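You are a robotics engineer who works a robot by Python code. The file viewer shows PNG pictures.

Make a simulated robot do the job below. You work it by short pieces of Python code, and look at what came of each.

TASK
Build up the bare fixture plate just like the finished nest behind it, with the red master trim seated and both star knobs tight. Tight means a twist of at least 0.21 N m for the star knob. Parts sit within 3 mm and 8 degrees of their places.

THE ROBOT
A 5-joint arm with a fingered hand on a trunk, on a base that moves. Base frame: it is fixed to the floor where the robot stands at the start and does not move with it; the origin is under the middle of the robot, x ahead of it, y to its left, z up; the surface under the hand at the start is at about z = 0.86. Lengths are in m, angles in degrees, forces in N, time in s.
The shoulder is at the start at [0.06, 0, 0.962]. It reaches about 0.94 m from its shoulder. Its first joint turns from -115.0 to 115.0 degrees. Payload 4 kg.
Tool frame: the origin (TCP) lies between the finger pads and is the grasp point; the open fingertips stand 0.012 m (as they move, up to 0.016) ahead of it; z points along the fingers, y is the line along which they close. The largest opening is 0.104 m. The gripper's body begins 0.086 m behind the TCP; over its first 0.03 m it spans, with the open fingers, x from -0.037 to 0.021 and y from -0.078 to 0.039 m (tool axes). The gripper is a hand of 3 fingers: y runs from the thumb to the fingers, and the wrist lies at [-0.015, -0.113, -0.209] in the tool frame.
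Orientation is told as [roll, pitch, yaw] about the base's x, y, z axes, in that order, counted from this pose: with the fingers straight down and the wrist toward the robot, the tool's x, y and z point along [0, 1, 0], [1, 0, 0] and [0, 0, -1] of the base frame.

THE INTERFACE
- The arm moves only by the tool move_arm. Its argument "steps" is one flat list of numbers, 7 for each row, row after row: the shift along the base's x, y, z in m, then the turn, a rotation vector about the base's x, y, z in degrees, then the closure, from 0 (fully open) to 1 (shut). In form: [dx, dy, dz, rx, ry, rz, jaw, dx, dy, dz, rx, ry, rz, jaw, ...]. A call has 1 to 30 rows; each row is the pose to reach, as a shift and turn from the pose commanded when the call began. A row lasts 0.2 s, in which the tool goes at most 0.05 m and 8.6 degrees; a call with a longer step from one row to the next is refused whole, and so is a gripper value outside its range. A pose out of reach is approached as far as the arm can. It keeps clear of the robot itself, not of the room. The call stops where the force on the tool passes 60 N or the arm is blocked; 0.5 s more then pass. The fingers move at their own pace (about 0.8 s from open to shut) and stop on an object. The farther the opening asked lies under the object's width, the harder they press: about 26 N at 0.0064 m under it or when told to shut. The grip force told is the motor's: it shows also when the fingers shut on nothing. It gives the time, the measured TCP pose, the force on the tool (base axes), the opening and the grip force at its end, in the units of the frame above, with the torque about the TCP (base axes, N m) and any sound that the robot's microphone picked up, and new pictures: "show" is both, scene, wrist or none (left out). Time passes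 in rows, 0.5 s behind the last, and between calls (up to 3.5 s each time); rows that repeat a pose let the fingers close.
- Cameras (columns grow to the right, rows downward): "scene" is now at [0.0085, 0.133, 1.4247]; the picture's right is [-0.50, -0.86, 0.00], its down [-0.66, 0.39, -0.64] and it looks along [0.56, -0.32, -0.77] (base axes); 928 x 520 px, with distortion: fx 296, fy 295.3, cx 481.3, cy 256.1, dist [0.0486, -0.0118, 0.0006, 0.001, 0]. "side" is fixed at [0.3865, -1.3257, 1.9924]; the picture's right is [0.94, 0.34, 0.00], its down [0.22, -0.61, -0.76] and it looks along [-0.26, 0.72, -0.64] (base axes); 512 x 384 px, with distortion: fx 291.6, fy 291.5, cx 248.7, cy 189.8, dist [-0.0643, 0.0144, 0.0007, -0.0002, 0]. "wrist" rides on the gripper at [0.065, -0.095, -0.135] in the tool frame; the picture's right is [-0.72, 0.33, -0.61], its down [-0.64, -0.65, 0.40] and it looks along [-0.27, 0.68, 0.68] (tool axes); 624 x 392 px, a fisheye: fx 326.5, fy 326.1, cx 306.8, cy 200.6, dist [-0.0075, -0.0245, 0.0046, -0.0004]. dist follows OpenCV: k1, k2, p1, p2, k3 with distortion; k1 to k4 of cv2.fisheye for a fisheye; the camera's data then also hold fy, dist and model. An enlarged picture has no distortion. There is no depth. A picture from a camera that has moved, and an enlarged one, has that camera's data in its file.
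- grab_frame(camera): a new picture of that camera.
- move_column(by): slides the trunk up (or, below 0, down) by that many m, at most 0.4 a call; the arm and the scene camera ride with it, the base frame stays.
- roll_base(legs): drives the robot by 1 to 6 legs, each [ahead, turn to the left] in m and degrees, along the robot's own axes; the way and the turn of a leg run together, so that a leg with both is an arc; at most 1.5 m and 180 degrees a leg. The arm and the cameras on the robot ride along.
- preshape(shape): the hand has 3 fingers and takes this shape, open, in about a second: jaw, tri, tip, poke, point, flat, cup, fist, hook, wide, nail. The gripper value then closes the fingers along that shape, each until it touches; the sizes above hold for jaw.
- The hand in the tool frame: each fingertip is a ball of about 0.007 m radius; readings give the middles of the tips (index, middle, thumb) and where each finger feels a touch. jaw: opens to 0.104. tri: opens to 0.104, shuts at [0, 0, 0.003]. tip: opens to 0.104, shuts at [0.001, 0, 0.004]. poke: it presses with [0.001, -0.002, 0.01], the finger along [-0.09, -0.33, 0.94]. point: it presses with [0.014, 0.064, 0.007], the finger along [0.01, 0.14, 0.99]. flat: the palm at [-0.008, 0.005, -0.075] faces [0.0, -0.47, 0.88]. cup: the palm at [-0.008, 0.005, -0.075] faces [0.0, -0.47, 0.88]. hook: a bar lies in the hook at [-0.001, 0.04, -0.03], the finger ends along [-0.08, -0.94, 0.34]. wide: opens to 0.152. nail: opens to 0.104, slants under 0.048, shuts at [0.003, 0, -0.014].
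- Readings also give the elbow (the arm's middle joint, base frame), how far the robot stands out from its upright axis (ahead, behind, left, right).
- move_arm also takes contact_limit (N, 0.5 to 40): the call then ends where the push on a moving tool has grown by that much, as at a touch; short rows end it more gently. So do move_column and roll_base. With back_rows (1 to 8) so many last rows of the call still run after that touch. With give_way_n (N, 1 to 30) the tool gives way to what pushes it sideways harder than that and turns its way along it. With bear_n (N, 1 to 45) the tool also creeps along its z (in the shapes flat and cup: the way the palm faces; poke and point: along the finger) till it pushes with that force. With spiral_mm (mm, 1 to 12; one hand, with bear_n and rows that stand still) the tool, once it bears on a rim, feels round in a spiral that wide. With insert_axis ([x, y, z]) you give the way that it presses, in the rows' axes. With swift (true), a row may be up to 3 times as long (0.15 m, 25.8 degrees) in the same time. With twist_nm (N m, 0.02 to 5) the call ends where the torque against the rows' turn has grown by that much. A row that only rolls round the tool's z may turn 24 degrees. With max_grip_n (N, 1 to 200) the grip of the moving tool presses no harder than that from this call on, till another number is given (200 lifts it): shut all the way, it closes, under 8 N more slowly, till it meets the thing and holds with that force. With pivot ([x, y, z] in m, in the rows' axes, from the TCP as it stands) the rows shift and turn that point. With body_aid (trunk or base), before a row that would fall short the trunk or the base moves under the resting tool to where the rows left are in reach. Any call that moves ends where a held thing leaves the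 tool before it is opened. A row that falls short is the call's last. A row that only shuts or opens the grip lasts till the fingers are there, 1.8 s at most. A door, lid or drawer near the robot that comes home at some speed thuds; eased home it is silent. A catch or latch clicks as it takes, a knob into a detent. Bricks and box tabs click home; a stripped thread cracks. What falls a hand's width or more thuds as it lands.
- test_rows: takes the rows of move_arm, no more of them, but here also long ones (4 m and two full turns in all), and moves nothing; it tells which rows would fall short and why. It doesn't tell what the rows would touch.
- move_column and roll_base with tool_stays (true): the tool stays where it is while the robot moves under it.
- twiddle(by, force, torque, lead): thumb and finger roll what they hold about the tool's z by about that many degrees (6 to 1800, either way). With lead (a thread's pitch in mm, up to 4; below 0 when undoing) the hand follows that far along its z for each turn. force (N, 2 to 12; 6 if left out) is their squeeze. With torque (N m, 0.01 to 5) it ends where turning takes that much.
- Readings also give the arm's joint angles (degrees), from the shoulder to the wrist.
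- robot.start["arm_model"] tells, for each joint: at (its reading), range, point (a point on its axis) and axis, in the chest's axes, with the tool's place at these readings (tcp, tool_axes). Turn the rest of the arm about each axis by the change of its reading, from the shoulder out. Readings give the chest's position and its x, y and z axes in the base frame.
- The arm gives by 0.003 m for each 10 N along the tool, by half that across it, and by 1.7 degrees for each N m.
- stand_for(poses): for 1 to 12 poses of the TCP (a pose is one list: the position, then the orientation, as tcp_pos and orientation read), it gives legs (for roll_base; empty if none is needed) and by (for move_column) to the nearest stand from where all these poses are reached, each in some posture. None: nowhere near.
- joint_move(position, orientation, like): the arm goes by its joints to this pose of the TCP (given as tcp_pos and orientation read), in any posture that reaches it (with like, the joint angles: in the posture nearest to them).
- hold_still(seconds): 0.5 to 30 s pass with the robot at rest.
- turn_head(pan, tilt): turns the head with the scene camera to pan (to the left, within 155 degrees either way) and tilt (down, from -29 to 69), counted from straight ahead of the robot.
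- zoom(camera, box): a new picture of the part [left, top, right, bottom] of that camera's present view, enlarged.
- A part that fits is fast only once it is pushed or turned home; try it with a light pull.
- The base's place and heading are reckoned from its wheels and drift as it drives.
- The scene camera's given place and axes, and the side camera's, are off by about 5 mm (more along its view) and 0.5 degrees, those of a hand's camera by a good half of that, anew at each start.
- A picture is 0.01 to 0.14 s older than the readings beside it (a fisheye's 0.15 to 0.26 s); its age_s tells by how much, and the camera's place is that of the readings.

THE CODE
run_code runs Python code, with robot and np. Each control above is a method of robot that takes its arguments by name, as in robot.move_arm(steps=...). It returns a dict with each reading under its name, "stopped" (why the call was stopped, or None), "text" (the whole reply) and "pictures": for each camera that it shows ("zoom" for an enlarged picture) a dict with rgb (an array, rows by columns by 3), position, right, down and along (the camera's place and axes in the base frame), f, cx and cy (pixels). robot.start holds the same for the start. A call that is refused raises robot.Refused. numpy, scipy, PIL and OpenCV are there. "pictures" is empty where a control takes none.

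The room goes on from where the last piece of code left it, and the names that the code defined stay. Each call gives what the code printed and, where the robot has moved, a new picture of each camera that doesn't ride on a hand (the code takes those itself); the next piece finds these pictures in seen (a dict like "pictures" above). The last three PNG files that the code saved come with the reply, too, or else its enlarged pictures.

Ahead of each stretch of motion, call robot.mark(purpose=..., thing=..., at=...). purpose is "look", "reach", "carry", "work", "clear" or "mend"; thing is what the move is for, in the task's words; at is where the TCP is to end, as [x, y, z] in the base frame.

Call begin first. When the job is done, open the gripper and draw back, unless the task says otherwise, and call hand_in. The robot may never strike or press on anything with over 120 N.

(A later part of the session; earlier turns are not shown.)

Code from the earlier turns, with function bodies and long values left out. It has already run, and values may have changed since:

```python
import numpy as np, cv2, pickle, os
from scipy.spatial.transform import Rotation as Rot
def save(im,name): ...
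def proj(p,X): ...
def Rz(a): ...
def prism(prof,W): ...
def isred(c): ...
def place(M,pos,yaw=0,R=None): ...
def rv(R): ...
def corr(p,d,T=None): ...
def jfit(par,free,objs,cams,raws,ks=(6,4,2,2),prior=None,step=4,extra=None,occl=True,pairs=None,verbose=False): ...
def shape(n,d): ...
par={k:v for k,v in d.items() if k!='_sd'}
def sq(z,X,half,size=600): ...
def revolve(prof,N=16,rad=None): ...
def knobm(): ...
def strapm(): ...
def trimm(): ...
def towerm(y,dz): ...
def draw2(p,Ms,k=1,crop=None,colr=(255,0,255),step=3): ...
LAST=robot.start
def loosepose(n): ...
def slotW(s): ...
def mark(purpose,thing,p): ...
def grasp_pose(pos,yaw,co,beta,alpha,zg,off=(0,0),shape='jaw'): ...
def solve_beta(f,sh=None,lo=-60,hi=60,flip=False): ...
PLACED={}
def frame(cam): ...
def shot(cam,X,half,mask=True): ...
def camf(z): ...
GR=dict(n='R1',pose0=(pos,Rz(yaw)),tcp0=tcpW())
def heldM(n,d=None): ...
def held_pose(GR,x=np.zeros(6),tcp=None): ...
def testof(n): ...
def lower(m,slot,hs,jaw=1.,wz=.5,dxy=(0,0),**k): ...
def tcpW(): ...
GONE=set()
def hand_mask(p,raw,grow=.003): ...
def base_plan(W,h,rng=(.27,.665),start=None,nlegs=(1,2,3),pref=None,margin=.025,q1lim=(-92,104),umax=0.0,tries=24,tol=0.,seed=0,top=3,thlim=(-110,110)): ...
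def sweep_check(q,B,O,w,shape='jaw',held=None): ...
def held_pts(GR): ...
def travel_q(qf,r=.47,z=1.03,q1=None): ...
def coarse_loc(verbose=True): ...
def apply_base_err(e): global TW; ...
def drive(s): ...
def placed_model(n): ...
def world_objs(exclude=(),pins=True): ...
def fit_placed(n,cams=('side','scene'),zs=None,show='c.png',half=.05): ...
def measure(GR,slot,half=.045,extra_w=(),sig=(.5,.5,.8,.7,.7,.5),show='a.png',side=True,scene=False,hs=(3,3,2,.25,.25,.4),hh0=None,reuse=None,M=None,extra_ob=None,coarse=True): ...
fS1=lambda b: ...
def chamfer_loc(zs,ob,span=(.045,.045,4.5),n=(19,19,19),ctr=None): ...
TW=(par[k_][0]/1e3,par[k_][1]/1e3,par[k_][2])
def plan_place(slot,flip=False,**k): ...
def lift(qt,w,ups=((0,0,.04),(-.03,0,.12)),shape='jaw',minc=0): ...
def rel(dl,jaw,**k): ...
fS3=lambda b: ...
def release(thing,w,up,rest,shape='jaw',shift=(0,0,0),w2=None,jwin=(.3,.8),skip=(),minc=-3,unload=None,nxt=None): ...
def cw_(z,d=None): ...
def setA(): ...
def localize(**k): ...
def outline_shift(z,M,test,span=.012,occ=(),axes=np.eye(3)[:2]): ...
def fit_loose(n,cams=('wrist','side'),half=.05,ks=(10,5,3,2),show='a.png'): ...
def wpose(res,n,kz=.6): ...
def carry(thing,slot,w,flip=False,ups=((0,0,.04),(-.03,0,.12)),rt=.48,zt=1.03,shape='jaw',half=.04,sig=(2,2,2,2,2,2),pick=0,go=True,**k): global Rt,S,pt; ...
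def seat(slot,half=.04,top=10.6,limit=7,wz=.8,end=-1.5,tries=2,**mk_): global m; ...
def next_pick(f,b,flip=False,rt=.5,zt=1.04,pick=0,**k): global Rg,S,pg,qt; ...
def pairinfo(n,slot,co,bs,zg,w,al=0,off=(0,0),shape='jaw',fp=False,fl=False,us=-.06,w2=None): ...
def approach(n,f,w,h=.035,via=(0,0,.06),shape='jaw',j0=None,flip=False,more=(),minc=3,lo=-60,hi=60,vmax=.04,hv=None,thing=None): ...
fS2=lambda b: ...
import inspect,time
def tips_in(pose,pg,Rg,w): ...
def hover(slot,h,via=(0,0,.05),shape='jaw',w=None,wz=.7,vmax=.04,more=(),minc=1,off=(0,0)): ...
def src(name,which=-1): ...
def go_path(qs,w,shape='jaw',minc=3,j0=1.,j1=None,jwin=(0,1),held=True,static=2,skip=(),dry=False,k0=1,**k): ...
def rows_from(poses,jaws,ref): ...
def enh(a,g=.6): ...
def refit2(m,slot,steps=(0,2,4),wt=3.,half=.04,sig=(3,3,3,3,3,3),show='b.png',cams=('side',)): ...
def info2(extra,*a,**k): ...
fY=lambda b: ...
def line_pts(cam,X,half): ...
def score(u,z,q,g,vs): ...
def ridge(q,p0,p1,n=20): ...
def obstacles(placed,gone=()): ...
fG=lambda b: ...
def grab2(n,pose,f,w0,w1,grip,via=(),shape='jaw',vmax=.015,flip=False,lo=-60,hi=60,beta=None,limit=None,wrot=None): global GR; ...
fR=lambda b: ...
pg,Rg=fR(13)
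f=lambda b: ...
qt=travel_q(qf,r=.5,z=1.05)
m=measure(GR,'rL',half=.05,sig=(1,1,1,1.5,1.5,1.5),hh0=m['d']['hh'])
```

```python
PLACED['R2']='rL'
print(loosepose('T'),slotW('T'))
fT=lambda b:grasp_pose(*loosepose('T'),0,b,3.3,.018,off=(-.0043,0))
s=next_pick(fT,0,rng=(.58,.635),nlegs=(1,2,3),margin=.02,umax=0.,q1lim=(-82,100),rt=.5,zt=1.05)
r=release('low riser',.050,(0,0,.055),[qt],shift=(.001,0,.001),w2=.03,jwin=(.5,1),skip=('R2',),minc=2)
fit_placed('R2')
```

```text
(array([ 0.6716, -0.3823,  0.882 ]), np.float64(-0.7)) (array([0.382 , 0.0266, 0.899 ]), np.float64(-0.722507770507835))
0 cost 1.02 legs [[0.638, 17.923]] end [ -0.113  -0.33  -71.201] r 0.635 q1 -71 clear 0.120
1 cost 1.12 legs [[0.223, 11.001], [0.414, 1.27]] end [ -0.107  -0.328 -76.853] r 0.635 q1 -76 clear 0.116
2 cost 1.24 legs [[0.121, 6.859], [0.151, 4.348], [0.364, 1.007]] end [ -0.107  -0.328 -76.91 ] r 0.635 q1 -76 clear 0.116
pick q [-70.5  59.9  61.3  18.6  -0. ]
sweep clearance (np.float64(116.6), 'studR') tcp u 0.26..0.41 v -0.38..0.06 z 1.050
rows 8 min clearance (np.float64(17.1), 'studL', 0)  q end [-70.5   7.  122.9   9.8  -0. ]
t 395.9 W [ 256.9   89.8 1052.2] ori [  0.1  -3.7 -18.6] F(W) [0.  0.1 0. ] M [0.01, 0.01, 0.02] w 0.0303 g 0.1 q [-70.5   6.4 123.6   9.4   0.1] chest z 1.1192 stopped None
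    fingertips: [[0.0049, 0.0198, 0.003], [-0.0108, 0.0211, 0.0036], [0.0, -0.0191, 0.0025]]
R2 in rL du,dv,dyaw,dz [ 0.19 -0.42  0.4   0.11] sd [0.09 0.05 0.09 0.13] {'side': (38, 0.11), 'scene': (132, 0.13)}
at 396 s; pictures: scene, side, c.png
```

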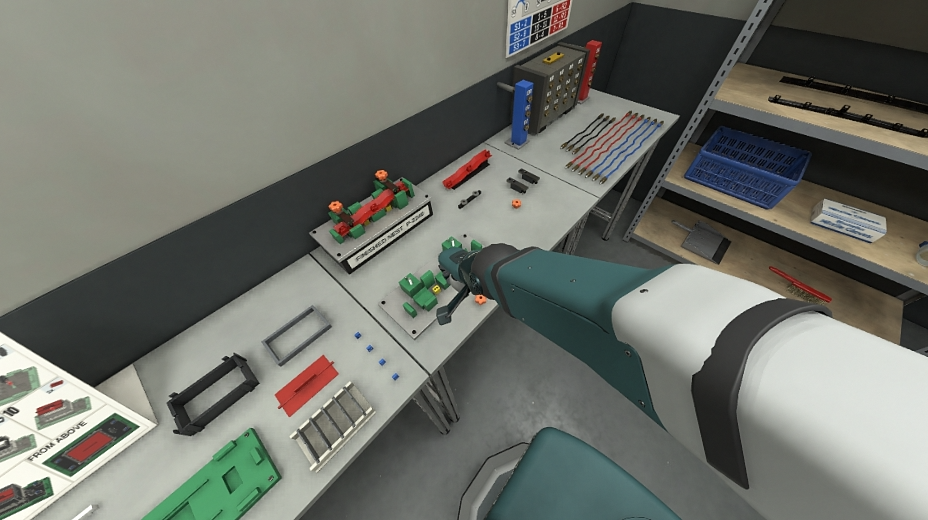

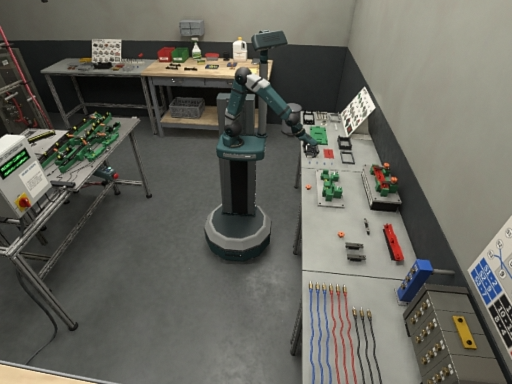

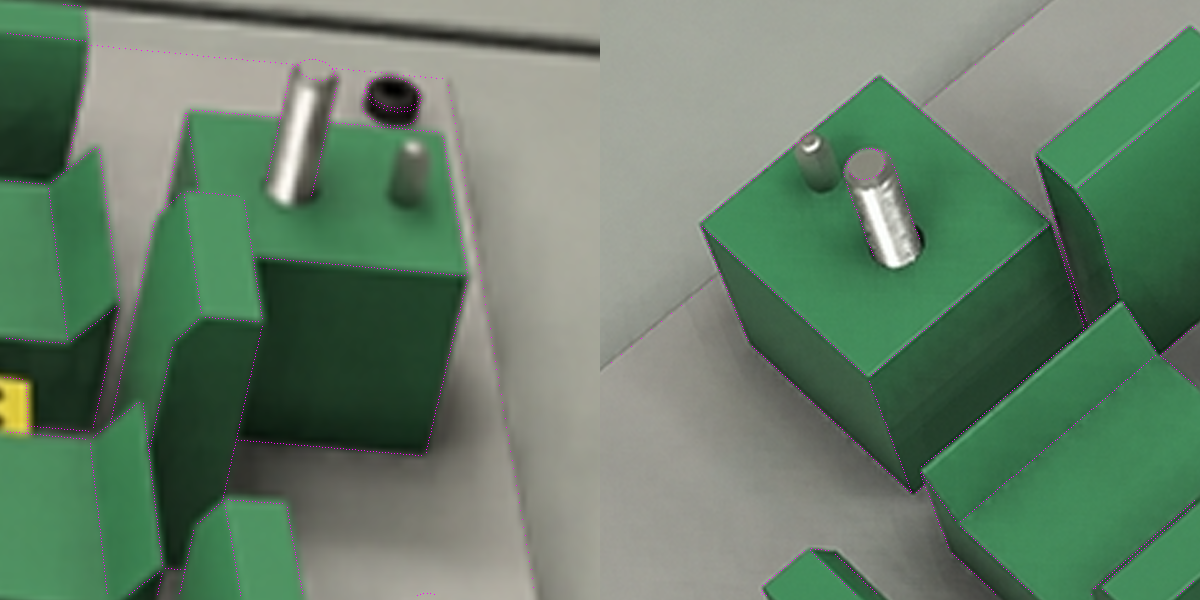

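```python
mark('reach','red master trim',pg)
r=drive(s); localize(); print(solve_beta(fT))
def trimfull():
    Ms=[trimm()]+[towerm(y,dz) for y,dz in((107,-8),(0,0),(-107,8))]; V=[];F=[];n0=0
    for v,f in Ms: V.append(v); F+=[[i+n0 for i in a] for a in f]; n0+=len(v)
    return np.vstack(V),F
pos,yaw=loosepose('T'); ZT_=[shot('scene',pos+[0,dy,.008],.055) for dy in (.09,0,-.09)]+[shot('side',pos+[0,dy,.008],.07) for dy in (.09,0,-.09)]
M_=place(trimfull(),pos,yaw)
save(np.vstack([np.hstack([draw2(sq(cw_(z),pos+[0,dy,.008],.045,500),[M_]) for z,dy in zip(ZT_[i:i+3],(.09,0,-.09))]) for i in (0,3)]),'a.png')
```

```text
t 399.4 stopped None planned [ -0.113  -0.33  -71.201] odo [ -0.113  -0.318 -69.534]
base [ -0.108  -0.32  -69.886] odometry error [ 4.11 -1.39 -0.35] chamfer 0.46 n 2770 med 0.32
0.6617239068923071
at 399 s; pictures: scene, side, b.png, a.png
```

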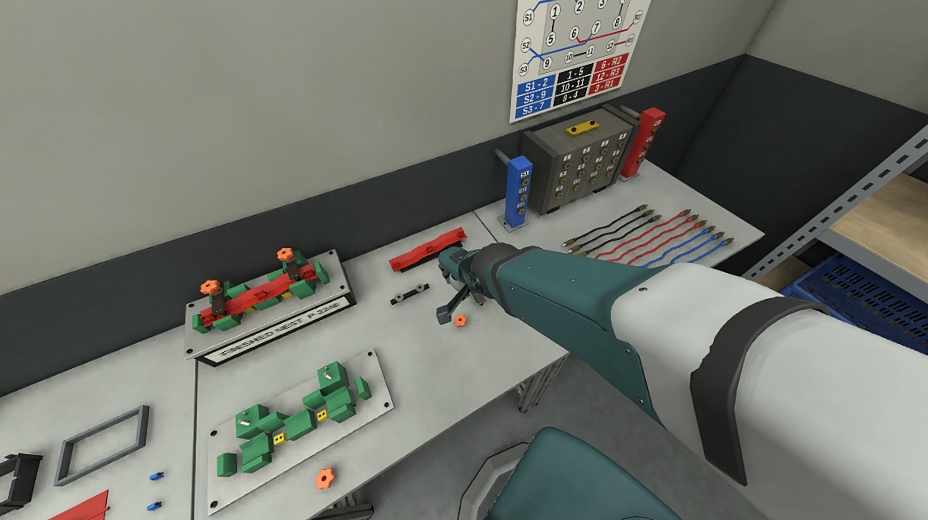

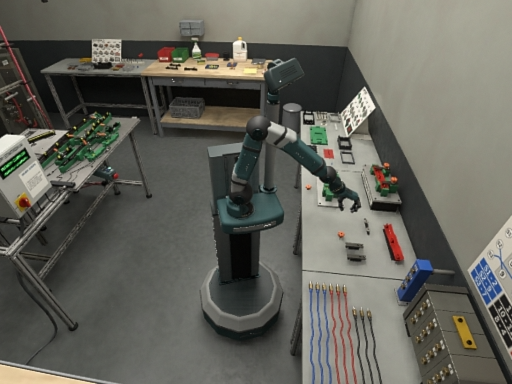

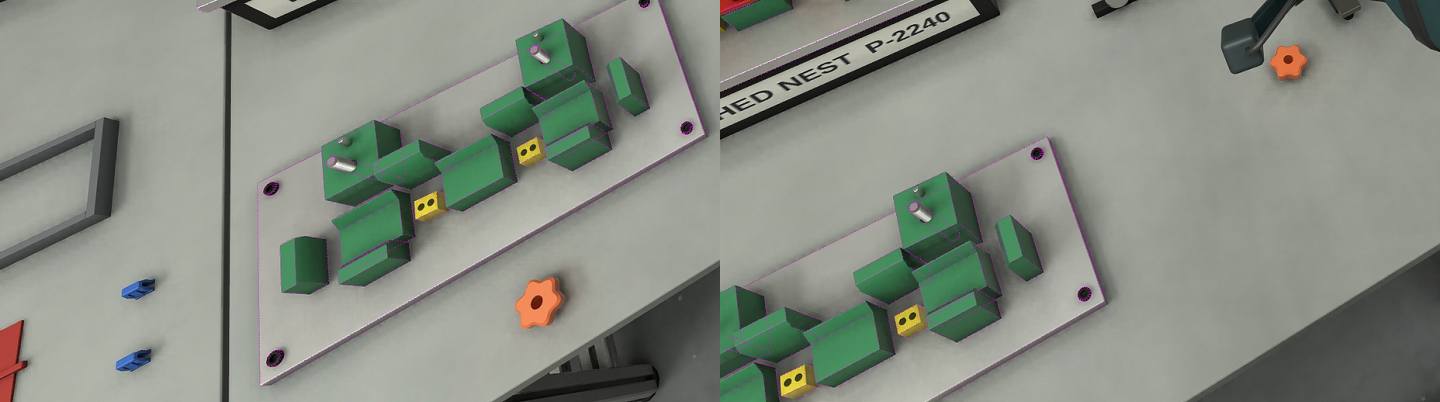

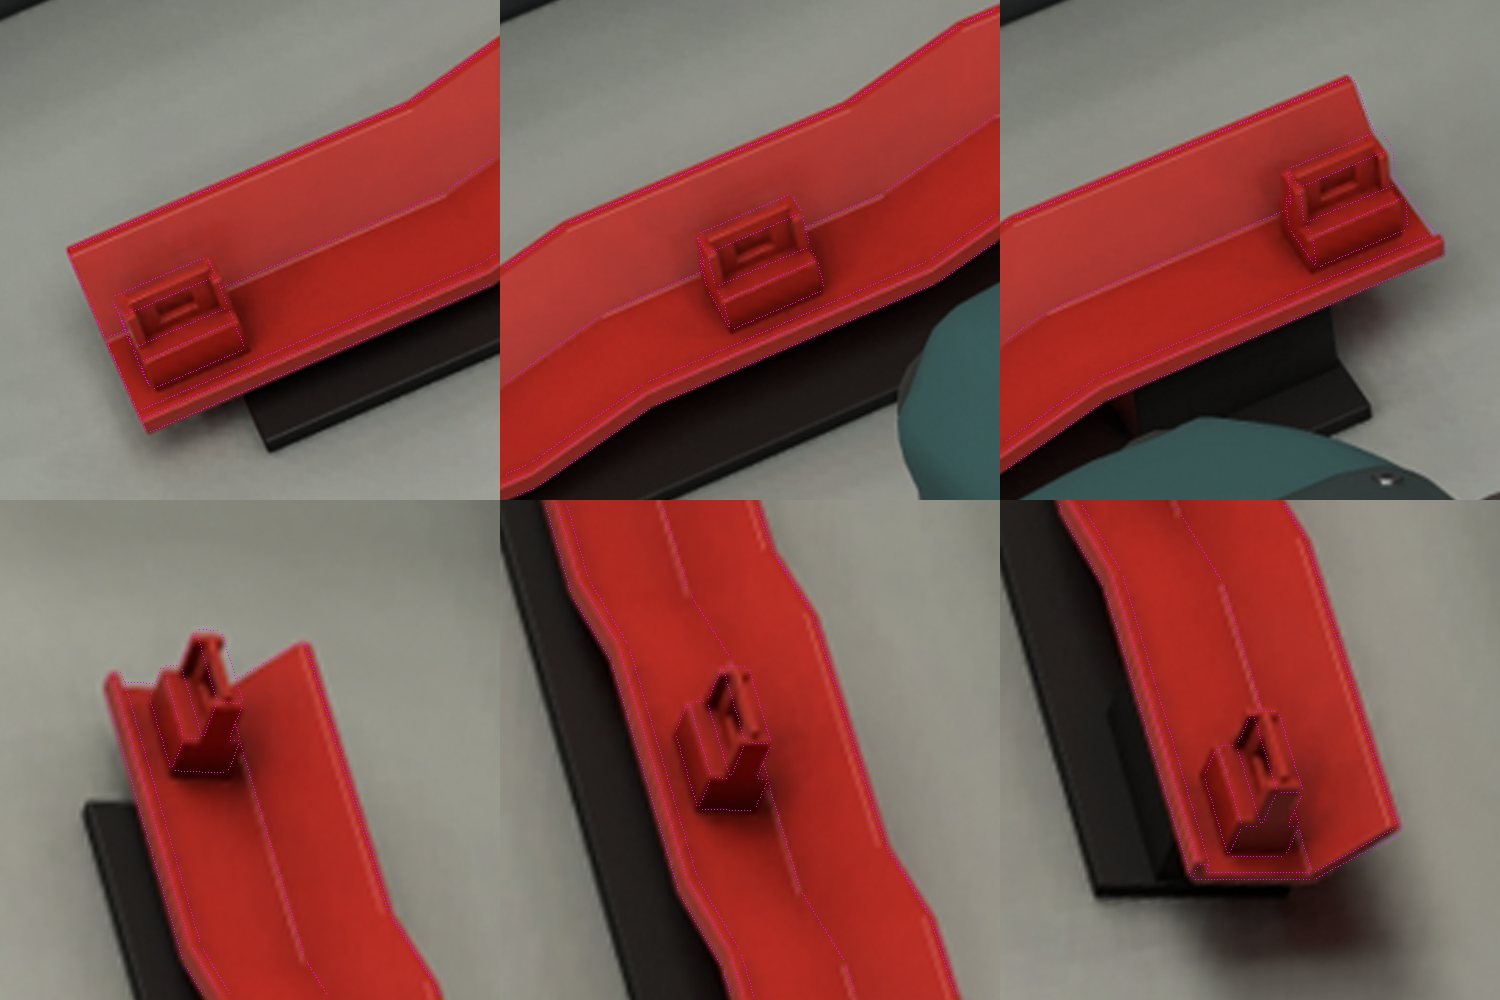

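```python
_shape0=shape
def cylm(r,h,n=32): return revolve([(r,0),(r,h)],n)
MOD={'T':trimfull(),'C':strapm(),'W':cylm(.0115,.004),'K':knobm()}
def shape(n,d): return MOD[n[0]] if n[0] in MOD and n not in('plate','nest') else _shape0(n,d)
_wo3=world_objs
def late_model(n):
    def f(d):
        ps,ys=slotW(PLACED[n]); a=d.get('a'+n,np.zeros(4)); return place(shape(n,d),ps+np.array([a[0],a[1],a[3]])/1e3,ys+a[2])
    return f
def world_objs(exclude=(),pins=True):
    o=_wo3(exclude,pins)
    for n in PLACED:
        if n[0] in MOD and n not in GONE and n not in exclude: o[n]=(late_model(n),testof(n))
    return o
def fit_multi(n,zs,o0,ks=(8,4,2),sig=(5,5,5,1.5,.5,.5),show='a.png',views=None,half=.045,occ=()):
    """pose of a loose part: u,v,yaw,z(mm), tilt about u and v"""
    M=heldM(n); mod=lambda d:place(M,np.array([d['o'][0],d['o'][1],d['o'][3]])/1e3,R=Rot.from_rotvec([d['o'][4],d['o'][5],0],degrees=True).as_matrix()@Rz(d['o'][2]))
    o0=np.array(o0,float); ob={n:(mod,testof(n))}
    for i,mm in enumerate(occ): ob['occ%d'%i]=((lambda mm:lambda d:mm)(mm),'occ')
    d,info=jfit({**par,'o':o0},['o'],ob,[camf(z) for z in zs],zs,ks=ks,prior=lambda d:(d['o']-o0)/np.array(sig)*2)
    print(n,d['o'].round(2),'sd',d['_sd']['o'].round(2),list(info.values()))
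    if show: save(np.hstack([draw2(sq(cw_(z),X,half,450),[mod(d)]) for z,X in (views or [(z,mod(d)[0].mean(0)) for z in zs])]),show)
    return d['o']
oT=fit_multi('T',ZT_,[*par['T'][:2],par['T'][2],882,0,0],views=[(z,pos+[0,dy,.008]) for z,dy in zip(ZT_[:4],(.09,0,-.09,.09))])
```

```text
T [ 671.94 -382.05   -0.6   881.77   -0.27   -2.53] sd [0.05 0.02 0.03 0.06 0.04 0.07] [(549, 0.69), (774, 0.76), (518, 0.7), (215, 0.76), (340, 0.84), (259, 0.84)]
at 399 s; pictures: a.png
```

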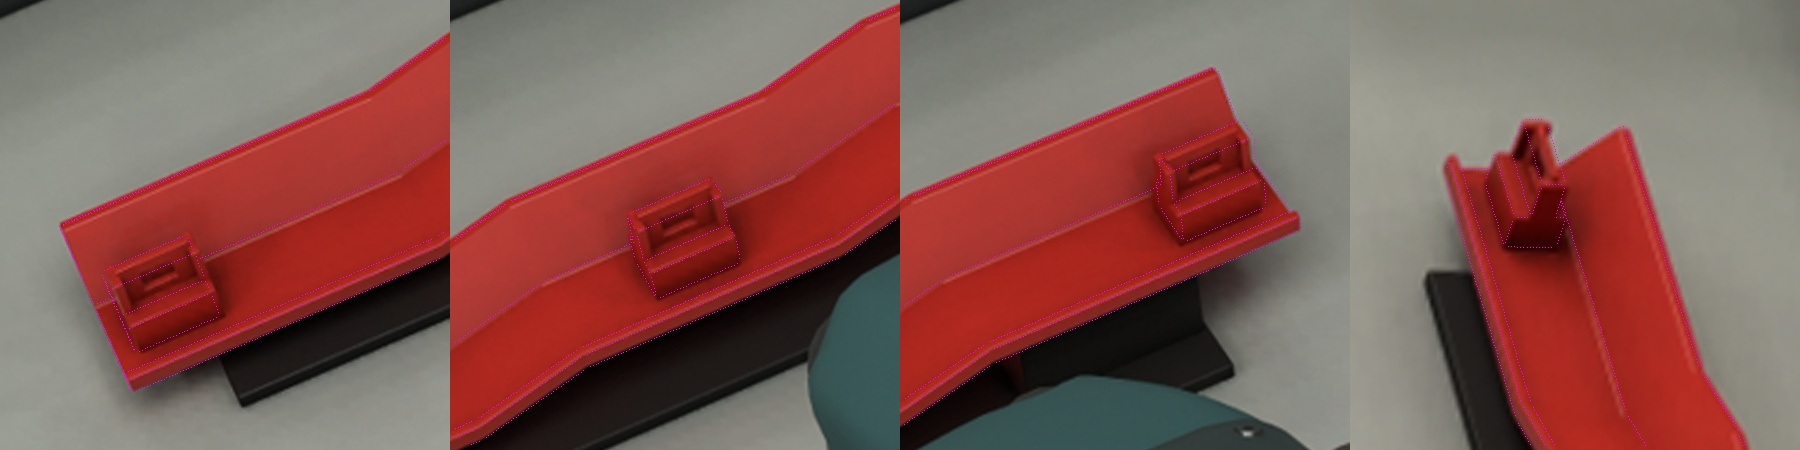

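```python
par['T']=np.array([671.7,-382.1,-.6])
fT=lambda b:grasp_pose(*loosepose('T'),0,b,3.3,.0178,off=(-.0043,.0014))
b=solve_beta(fT); print(tips_in(loosepose('T'),*fT(b),.014))
r=approach('T',fT,.0145,h=.024,via=(-.03,0,.05))
ZW_=[z for z in (shot('wrist',pos+[0,dy,.008],h_) for dy,h_ in ((0,.03),(.06,.04),(.105,.03),(-.05,.04),(-.1,.04))) if z is not None]; print(len(ZW_))
save(np.hstack([draw2(sq(cw_(z),pos+[0,dy,.008],h_,400),[M_]) for z,(dy,h_) in zip(ZW_,((0,.03),(.06,.04),(.105,.03),(-.05,.04),(-.1,.04)))]),'a.png')
save(frame('wrist')['rgb'],'b.png')
```

```text
[[  9.7   8.4  18.2]
 [  9.7  -8.1  18.4]
 [-18.3   2.4  17.2]]
rows 10 min clearance (np.float64(15.4), 'T', 9)  q end [-68.8  56.7  63.3  19.7  -1. ]
beta 0.6 q [-68.8  58.9  63.2  17.6  -1. ] at grasp [(np.float64(23.5), 'stands'), (np.float64(31.5), 'table'), (np.float64(66.5), 'wall'), (np.float64(89.4), 'bar')]
t 402.1 W [ 667.5 -381.7  926.3] ori [-0.8 -3.3 -0.4] F(W) [ 0.9 -0.7 -0.1] M [0.01, 0.01, 0.0] w 0.0151 g 0.1 q [-68.7  56.4  64.   19.2  -1.3] chest z 1.1195 stopped None
    fingertips: [[0.0064, 0.0137, 0.0039], [-0.0117, 0.0144, 0.0042], [0.0007, -0.0151, 0.0027]]
5
at 402 s; pictures: scene, side, a.png, b.png
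```

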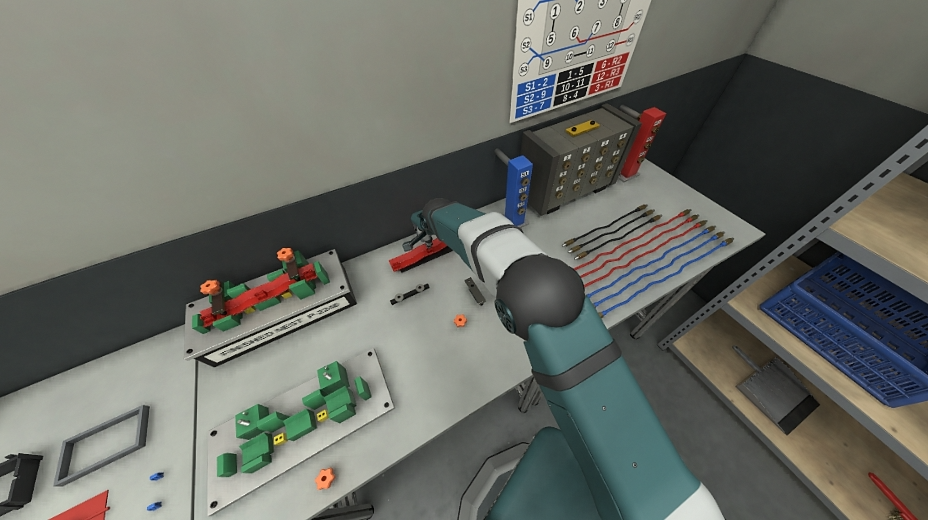

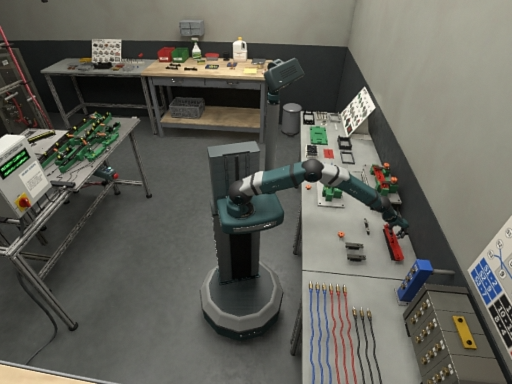

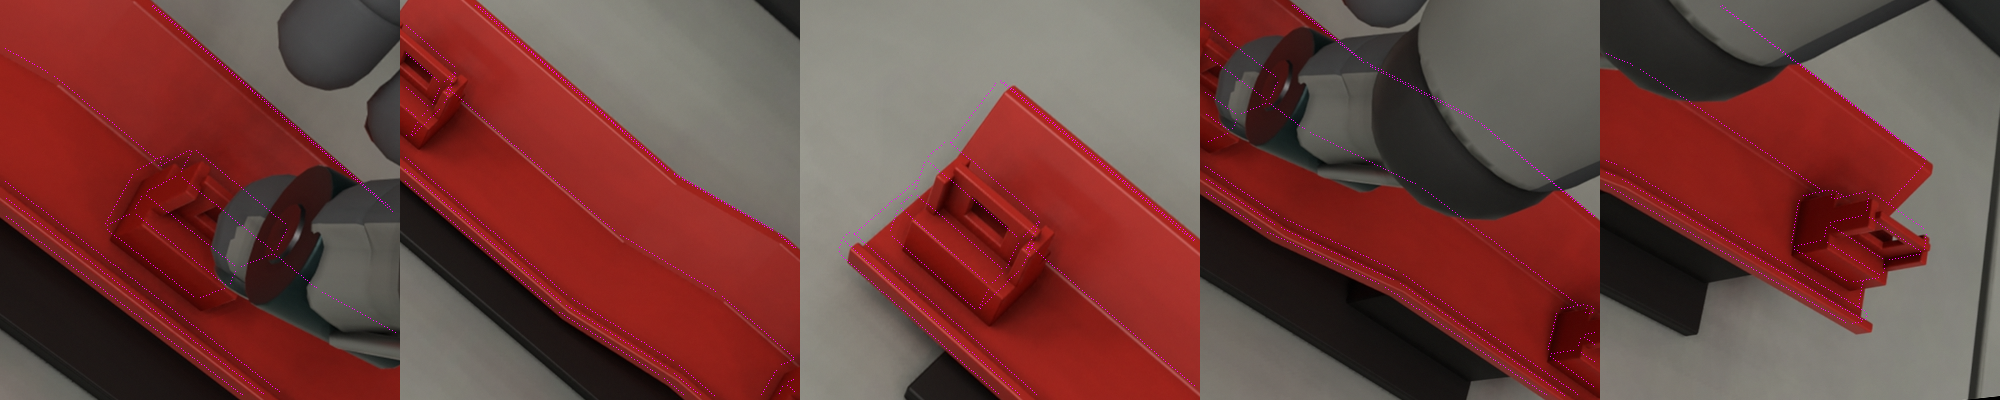

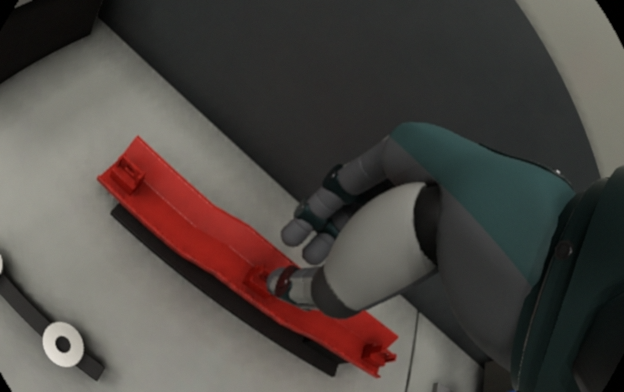

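```python
def trimP(t):
    t1,h1,tf,xb,xi,zi,xo,zo,y1,y2,dz,L_,bx0,bx1,bz,lx0,lx1,lz,ll,ty,xu=t; x0=-17.7
    prof=[(x0,0),(xu,0),(xo,zo),(xi,zi),(xb,tf),(x0+t1,tf),(x0+t1,h1),(x0,h1)]
    st=[(-L_,dz),(-y2,dz),(-y1,0),(y1,0),(y2,-dz),(L_,-dz)]; n=len(prof)
    V=np.array([[x,y,z+d_] for y,d_ in st for x,z in prof])/1e3
    F=[list(range(n)),list(range(len(V)-1,len(V)-n-1,-1))]
    for j in range(len(st)-1): F+=[[j*n+(i+1)%n,j*n+i,(j+1)*n+i,(j+1)*n+(i+1)%n] for i in range(n)]
    Ms=[(V,F)]
    for y,d_ in((ty,-dz),(0,0),(-ty,dz)):
        v,f=prism([(a/1e3,b/1e3) for a,b in[(bx0,tf),(bx1,tf),(bx1,bz),(lx1,bz),(lx1,lz),(lx0,lz),(lx0,bz),(bx0,bz)]],ll/1e3); Ms.append((v+[0,y/1e3,d_/1e3],f))
    V=[];F=[];n0=0
    for v,f in Ms: V.append(v); F+=[[i+n0 for i in a] for a in f]; n0+=len(v)
    return np.vstack(V),F
t0=np.array([2,4.4,2,4.8,16.8,14.8,18.2,13.4,28,52,8,120,-10.4,.5,10.5,-6.8,-1.8,20,18.5,107,5.6])
ow=fit_multi('T',ZW_,[669.7,-384.5,-.6,882,0,0],ks=(24,14,8,4),sig=(5,5,3,1.5,.3,.3),show=None)
tc=tcpW()
def wcam(z):
    q0=cw_(z)
    def f(d):
        q=dict(q0); Rh=Rot.from_rotvec(d['hh'][3:],degrees=True).as_matrix(); q['position']=tc[0]+d['hh'][:3]/1e3+Rh@(q0['position']-tc[0])
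        for k in('right','down','along'): q[k]=Rh@q0[k]
        return q
    return f
def scam(z):
    q0=cw_(z); return lambda d:{**q0,'position':q0['position']+(d['s'+z['cam']][0]*q0['right']+d['s'+z['cam']][1]*q0['down'])/1e3}
d={**par,'t':t0.copy(),'o':np.array([671.7,-382.1,-.6,882]),'hh':np.r_[671.7-ow[0],-382.1-ow[1],882-ow[3],0,0,0],'sside':np.zeros(2),'sscene':np.zeros(2)}
modT=lambda d:place(trimP(d['t']),np.array([d['o'][0],d['o'][1],d['o'][3]])/1e3,d['o'][2])
zs_=ZW_+ZT_; cams_=[wcam(z) for z in ZW_]+[scam(z) for z in ZT_]
t_=time.time()
d,info=jfit(d,['t','o','hh','sscene'],{'T':(modT,isred)},cams_,zs_,ks=(6,4,3,2),step=8,prior=lambda d:np.r_[(d['t']-t0)*2,d['hh']/np.array([3,3,2,.25,.25,.4]),d['sscene'],(d['o'][3]-882)])
print(time.time()-t_,d['t'].round(2),d['o'].round(2),d['hh'].round(2),d['sscene'].round(2),list(info.values())); dT=d
save(np.vstack([np.hstack([draw2(sq(cams_[i](d),pos+[0,dy,.008],h_,500),[modT(d)]) for i,dy,h_ in row]) for row in (((0,0,.03),(2,.105,.03),(4,-.1,.04)),((5,.09,.045),(8,.09,.045),(10,-.09,.045)))]),'a.png')
```

```text
T [ 667.21 -384.27    1.43  887.85    3.2    -3.28] sd [0.02 0.01 0.01 0.02 0.01 0.03] [(416, 1.62), (945, 1.3), (530, 1.13), (592, 1.52), (567, 1.5)]
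1.7156429290771484 [  1.77   4.01   1.54   4.63  17.64  15.43  18.81  13.9   28.15  52.03   8.01 119.9  -10.61   0.87  10.63  -7.    -2.53  19.33  16.55 107.17   5.59] [ 671.25 -382.66   -0.67  881.74] [ 0.83  1.89 -0.78 -0.08  0.06  0.24] [ 0.66 -0.25] [(357, 0.22), (534, 0.11), (336, 0.13), (372, 0.17), (276, 0.21), (238, 0.33), (319, 0.31), (215, 0.26), (104, 0.36), (164, 0.34), (128, 0.37)]
at 402 s; pictures: a.png
```

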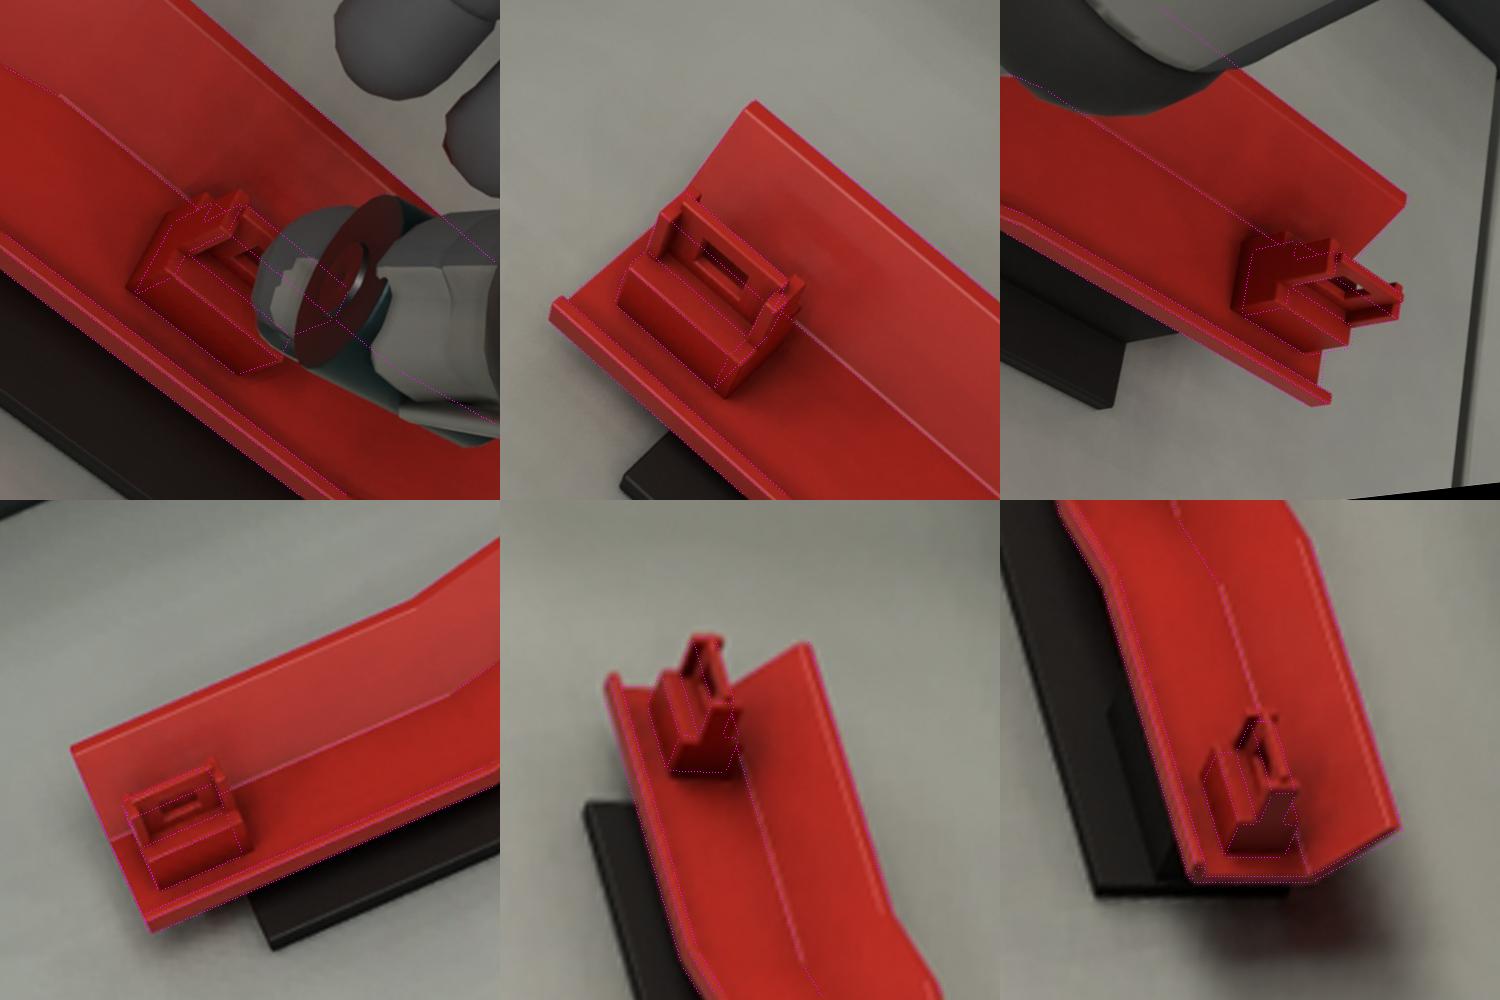

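```python
d={k:v for k,v in dT.items() if k!='_sd'}; d['t']=d['t'].copy(); d['t'][[16,17,18]]=[-.8,19.6,19.2]; t1_=d['t'].copy()
d,info=jfit(d,['t','o','hh','sscene'],{'T':(modT,isred)},cams_,zs_,ks=(4,3,2),step=5,prior=lambda d:np.r_[(d['t']-t1_)*3,d['hh']/np.array([3,3,2,.25,.25,.4]),d['sscene'],(d['o'][3]-882)])
print(d['t'].round(2),d['o'].round(2),d['hh'].round(2),d['sscene'].round(2),list(info.values())); dT=d
save(np.hstack([draw2(sq(cams_[i](d),pos+[-.004,dy,dz],h_,600),[modT(d)]) for i,dy,dz,h_ in ((0,0,.011,.018),(2,.107,.003,.018),(4,-.107,.019,.018))]),'a.png')
```

```text
[  1.77   4.     1.07   4.97  17.29  15.91  18.79  13.92  28.14  52.1    7.99 119.82 -10.33   1.49  10.15  -6.89  -1.45  19.49  18.95 106.45   5.57] [ 671.34 -382.02   -0.66  881.59] [ 0.83  2.44 -0.85 -0.13 -0.02  0.23] [ 0.17 -0.03] [(644, 0.23), (970, 0.11), (637, 0.12), (673, 0.18), (492, 0.19), (385, 0.27), (528, 0.29), (354, 0.17), (160, 0.34), (256, 0.42), (206, 0.44)]
at 402 s; pictures: a.png
```

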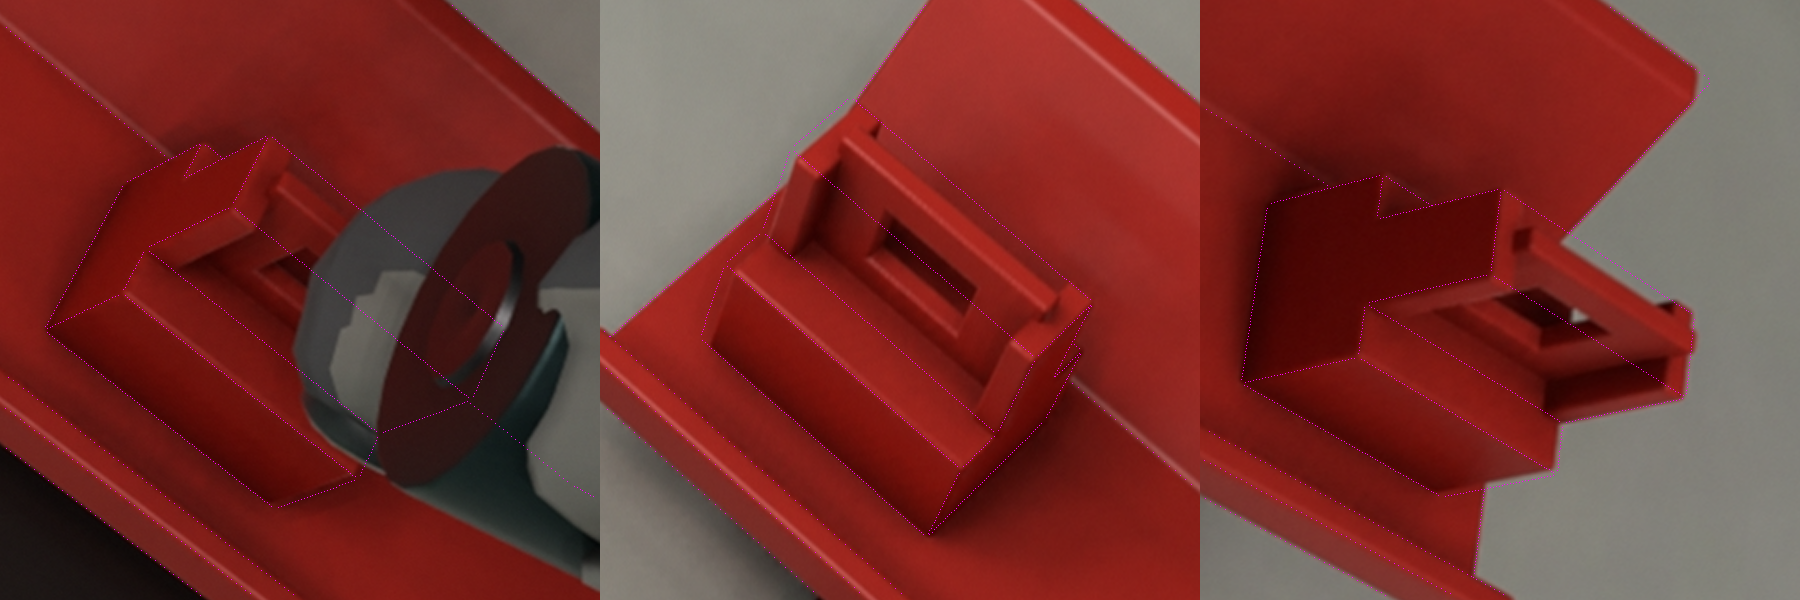

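```python
tT=dT['t'].copy(); tT[2]=1.6; tT[18]=18.6; MOD['T']=trimP(tT)
o_=dT['o']; h_=dT['hh']
pose=(np.array([o_[0]-h_[0],o_[1]-h_[1],o_[3]-h_[2]])/1e3,o_[2]-h_[5])
f=lambda b:grasp_pose(*pose,0,b,3.3,.018,off=(-.0041,.0014))
print(pose,tips_in(pose,*f(solve_beta(f)),.0055))
r=grab2('T',pose,f,.0145,.0145,14,via=[(0,0,.018)],vmax=.01,limit=5)
print(r['text'])
```

```text
(array([ 0.6705, -0.3845,  0.8824]), np.float64(-0.8845789113724788)) [[  5.7   8.4  18.2]
 [  5.7  -8.1  18.4]
 [-13.8   2.4  17.6]]
beta 0.5 q [-68.6  58.6  63.7  17.4  -0.8] [ 0. -0.  0.]
t 404.9 W [ 667.1 -379.2  902.9] ori [-0.3 -3.5 -0.8] F(W) [ 0.3  0.6 -0.5] M [-0.01, 0.0, 0.01] w 0.0009 g 10.0 q [-68.8  58.5  64.1  16.9  -0.6] chest z 1.1195 stopped None
    fingertips: [[0.0062, 0.0068, 0.0039], [-0.0109, 0.0051, 0.0039], [0.0002, -0.0077, 0.0026]] | touch: [[0.0051, 0.0041, 0.004], [-0.0109, -0.0001, 0.0033], [-0.0005, -0.0025, 0.0028]]
err [ 0.86  2.76 -1.06] [ 0.23 -0.18  0.03]
time_s: 404.9
tcp_pos: [0.7323, -0.0812, 0.9033]
orientation: [-0.5, -3.4, 22.5]
wrist_force: [0.0, 0.7, -0.5]
ft_torque: [-0.01, 0.0, 0.01]
gripper_width: 0.0009
grasp_force: 10.0
shape: jaw
fingertips: [[0.0062, 0.0068, 0.0039], [-0.0109, 0.0051, 0.0039], [0.0002, -0.0077, 0.0026]]
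touch: [[0.0051, 0.0041, 0.004], [-0.0109, -0.0001, 0.0033], [-0.0005, -0.0025, 0.0028]]
joint angles: [-68.8, 58.5, 0.0, 64.1, 0.0, 16.9, -0.6]
elbow: [0.3229, -0.2596, 1.2632]
joints allow a turn about the tool's z of: [0.0, 0.0]
trunk travel left (down, up): [-0.633, 0.357]
robot x, y, heading: [-0.0029, -0.3393, -46.7]
stands out: [0.355, 0.286, 0.749, 0.326]
chest position: [-0.0029, -0.3326, 1.1195]
chest axes: [[0.685, -0.7285, 0.0], [0.7285, 0.685, -0.0003], [0.0002, 0.0002, 1.0]]
head pan, tilt: [40.1, 52.1]
at 405 s; pictures: scene, side
```

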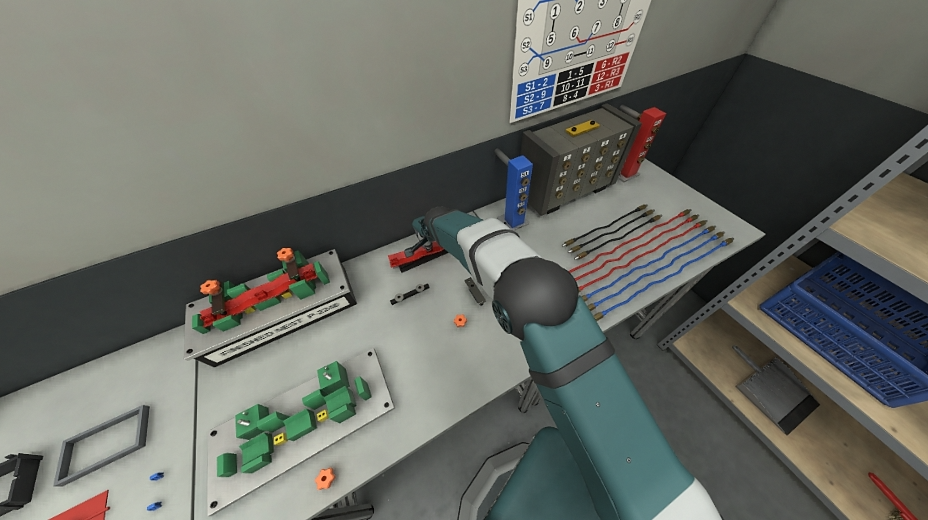

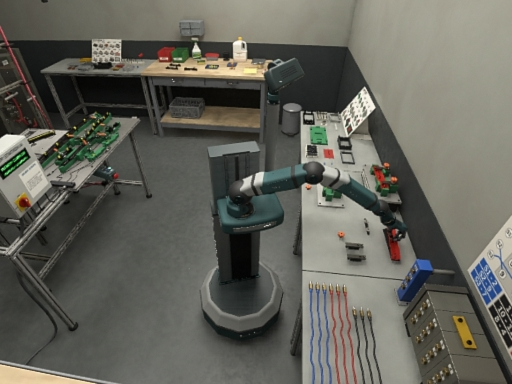

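```python
def trim_shots(cams=('wrist','side')):
    pos,Rw=held_pose(GR); zs=[]
    if 'wrist' in cams: zs+=[shot('wrist',pos+Rw@[0,dy,.008],h_) for dy,h_ in ((0,.035),(.06,.045),(.105,.04),(-.05,.045),(-.1,.05))]
    if 'side' in cams: zs+=[shot('side',pos+Rw@[0,dy,.008],.09) for dy in (.07,-.07)]
    if 'scene' in cams: zs+=[shot('scene',pos+Rw@[0,dy,.008],.07) for dy in (.07,-.07)]
    return [z for z in zs if z is not None]
zs_=trim_shots(('wrist','side','scene')); pos,Rw=held_pose(GR); M_=place(heldM('T'),pos,R=Rw)
save(frame('wrist')['rgb'],'b.png')
save(np.hstack([draw2(sq(cw_(zs_[i]),pos+[0,dy,.008],h_,500),[M_]) for i,dy,h_ in((0,0,.03),(5,.07,.08),(6,-.07,.08))]),'a.png')
```

```text
at 405 s; pictures: b.png, a.png
```

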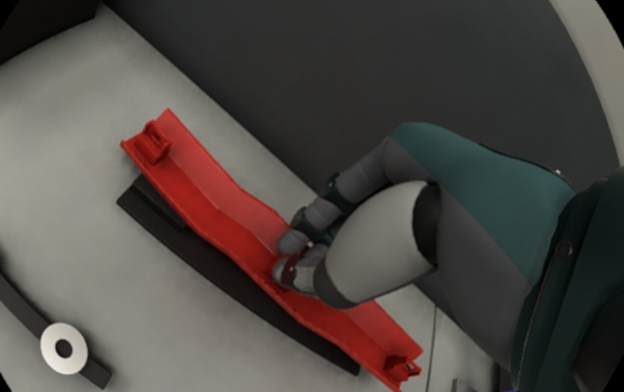

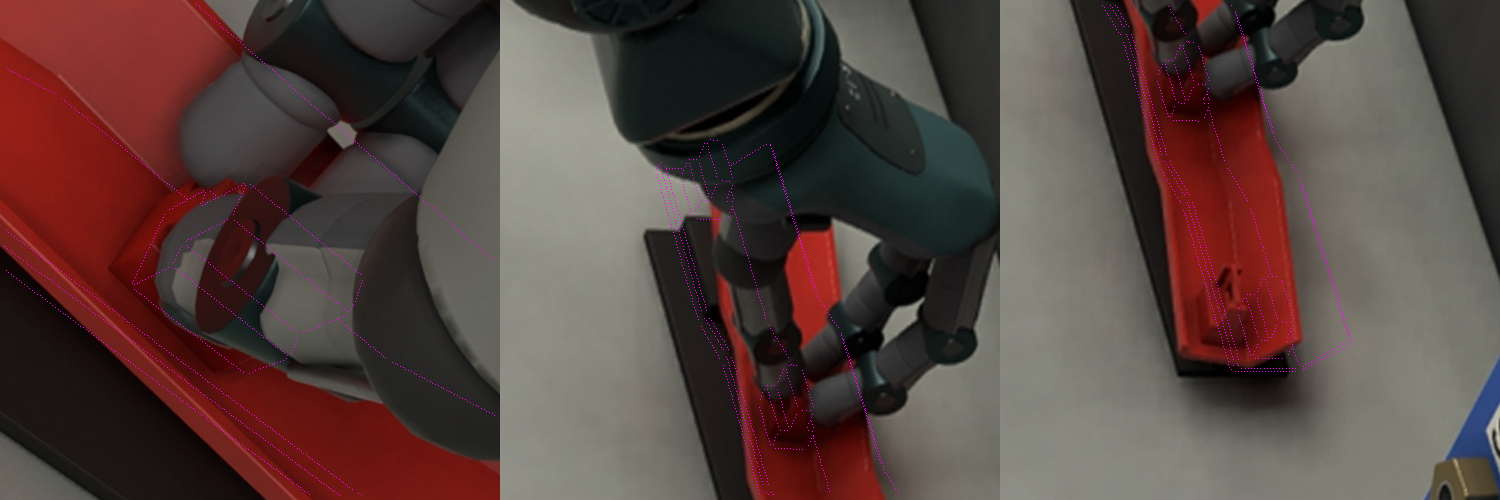

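```python
def fit_held_multi(zs,x0=np.zeros(6),ks=(12,8,4,2),sig=(3,3,3,4,4,4),hh0=np.zeros(6),hs=(3,3,2,.25,.25,.4),commit=True,show='a.png',views=((0,0,.03),(2,.105,.04),(4,-.1,.05)),step=6):
    n=GR['n']; M=heldM(n); tc=tcpW()
    def hp(d):
        Rh=Rot.from_rotvec(d['hh'][3:],degrees=True).as_matrix(); return tc[0]+d['hh'][:3]/1e3,Rh@tc[1],Rh
    def cf(z):
        q0=cw_(z)
        if z['cam']!='wrist': return lambda d:q0
        def f(d):
            q=dict(q0); p,R,Rh=hp(d); q['position']=p+Rh@(q0['position']-tc[0])
            for k in('right','down','along'): q[k]=Rh@q0[k]
            return q
        return f
    hpose=lambda d:held_pose(GR,d['x'],hp(d)[:2]); mod=lambda d:place(M,hpose(d)[0],R=hpose(d)[1]); cams=[cf(z) for z in zs]; x0=np.array(x0,float)
    d,info=jfit({**par,'x':x0,'hh':np.array(hh0,float)},['x','hh'],{n:(mod,testof(n))},cams,zs,ks=ks,step=step,prior=lambda d:np.r_[(d['x']-x0)/np.array(sig),(d['hh']-hh0)/np.array(hs)]*2)
    a,b=hpose(d); print('x',d['x'].round(2),'hh',d['hh'].round(2),list(info.values()),'W pos',(a*1e3).round(1),'rot',rv(b).round(2))
    if show: save(np.hstack([draw2(sq(cams[i](d),a+b@[0,dy,.008],h_,500),[mod(d)]) for i,dy,h_ in views if i<len(zs)]),show)
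    if commit:
        Ro=Rot.from_rotvec(d['x'][3:],degrees=True).as_matrix(); GR['t']=Ro@GR['t']+d['x'][:3]/1e3; GR['R']=Ro@GR['R']
    return d
def coarse_held(zs,n='T'):
    # search yaw and shifts on the colour mask of the wrist frame
    f0=corr(frame('wrist'),par['cw'],TW); msk=testof(n)(f0['rgb'].astype(np.float32)).astype(np.float32); hm=hand_mask(f0,{**f0,'cam':'wrist'})>0
    M=heldM(n); tc=tcpW()
    def cost(x):
        a,b=held_pose(GR,x,tc); V=M[0]@b.T+a; U=proj(f0,V); im=np.zeros(msk.shape,np.uint8)
        for fc in M[1]: cv2.fillPoly(im,[np.round(U[fc]*16).astype(np.int32)],1,shift=4)
        return np.abs(cv2.GaussianBlur((im-msk)*hm,(0,0),1.5)).sum()
    from scipy.optimize import minimize
    best=min(((cost(np.array([0,0,0,0,ry,rz])),ry,rz) for rz in range(-16,17,2) for ry in range(-8,9,2)))
    so=minimize(cost,np.array([0,0,0,0,best[1],best[2]],float),method='Nelder-Mead',options=dict(initial_simplex=np.array([0,0,0,0,best[1],best[2]],float)+np.vstack([np.zeros(6),np.eye(6)*2]),xatol=.1,fatol=2,maxfev=400))
    print(best,so.fun,so.x.round(2)); return so.x
x0=coarse_held(zs_)
d=fit_held_multi(zs_,x0,ks=(16,8,4,2),hh0=dT['hh'],commit=False,views=((0,0,.03),(2,.105,.04),(6,-.07,.08)))
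```

```text
(np.float32(1568.4607), 2, 6) 476.53582763671875 [-0.04 -1.01  0.32  1.92  1.02  7.26]
x [ 1.97 -1.26  1.03 -2.47 -0.59  7.77] hh [ 2.29  1.11 -0.84 -0.15 -0.04  0.13] [(186, 0.66), (407, 0.51), (257, 0.55), (274, 0.59), (228, 0.6), (56, 0.83), (156, 0.69), (146, 0.76), (47, 1.04)] W pos [ 671.8 -381.9  880.7] rot [-0.28 -2.56 -8.52]
at 405 s; pictures: a.png
```

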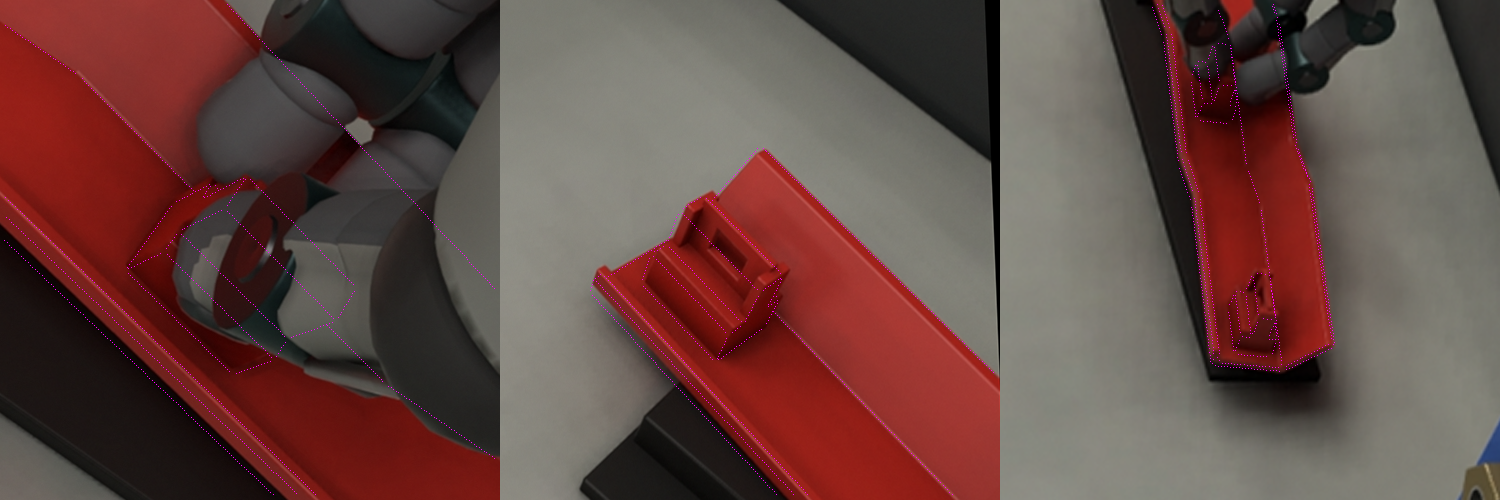

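```python
d=fit_held_multi(zs_,x0,ks=(5,4,3,2),hh0=[2.3,1.1,-.8,-.13,-.03,.2],commit=False,views=((0,0,.03),(2,.105,.04),(6,-.07,.08)))
a,b=held_pose(GR,d['x']); p,R=tcpW()
for nm in ('fingertips','touch'): print(nm,((np.array(LAST[nm],float)@R.T+p-a)@b*1e3).round(1).tolist())
```

```text
x [ 1.11 -1.95  0.18 -2.35  0.23  7.17] hh [ 2.17  1.3   1.91 -0.01 -0.03 -0.35] [(175, 0.58), (418, 0.44), (260, 0.41), (265, 0.67), (218, 0.73), (58, 0.56), (145, 0.69), (165, 0.46), (53, 0.4)] W pos [ 670.9 -382.3  884.1] rot [ 0.64 -2.42 -8.36]
fingertips [[4.6, 11.3, 16.8], [5.1, -5.9, 17.0], [-9.0, 3.6, 17.9]]
touch [[2.1, 9.9, 16.7], [-0.1, -6.5, 17.5], [-3.8, 3.5, 17.8]]
at 405 s; pictures: a.png
```

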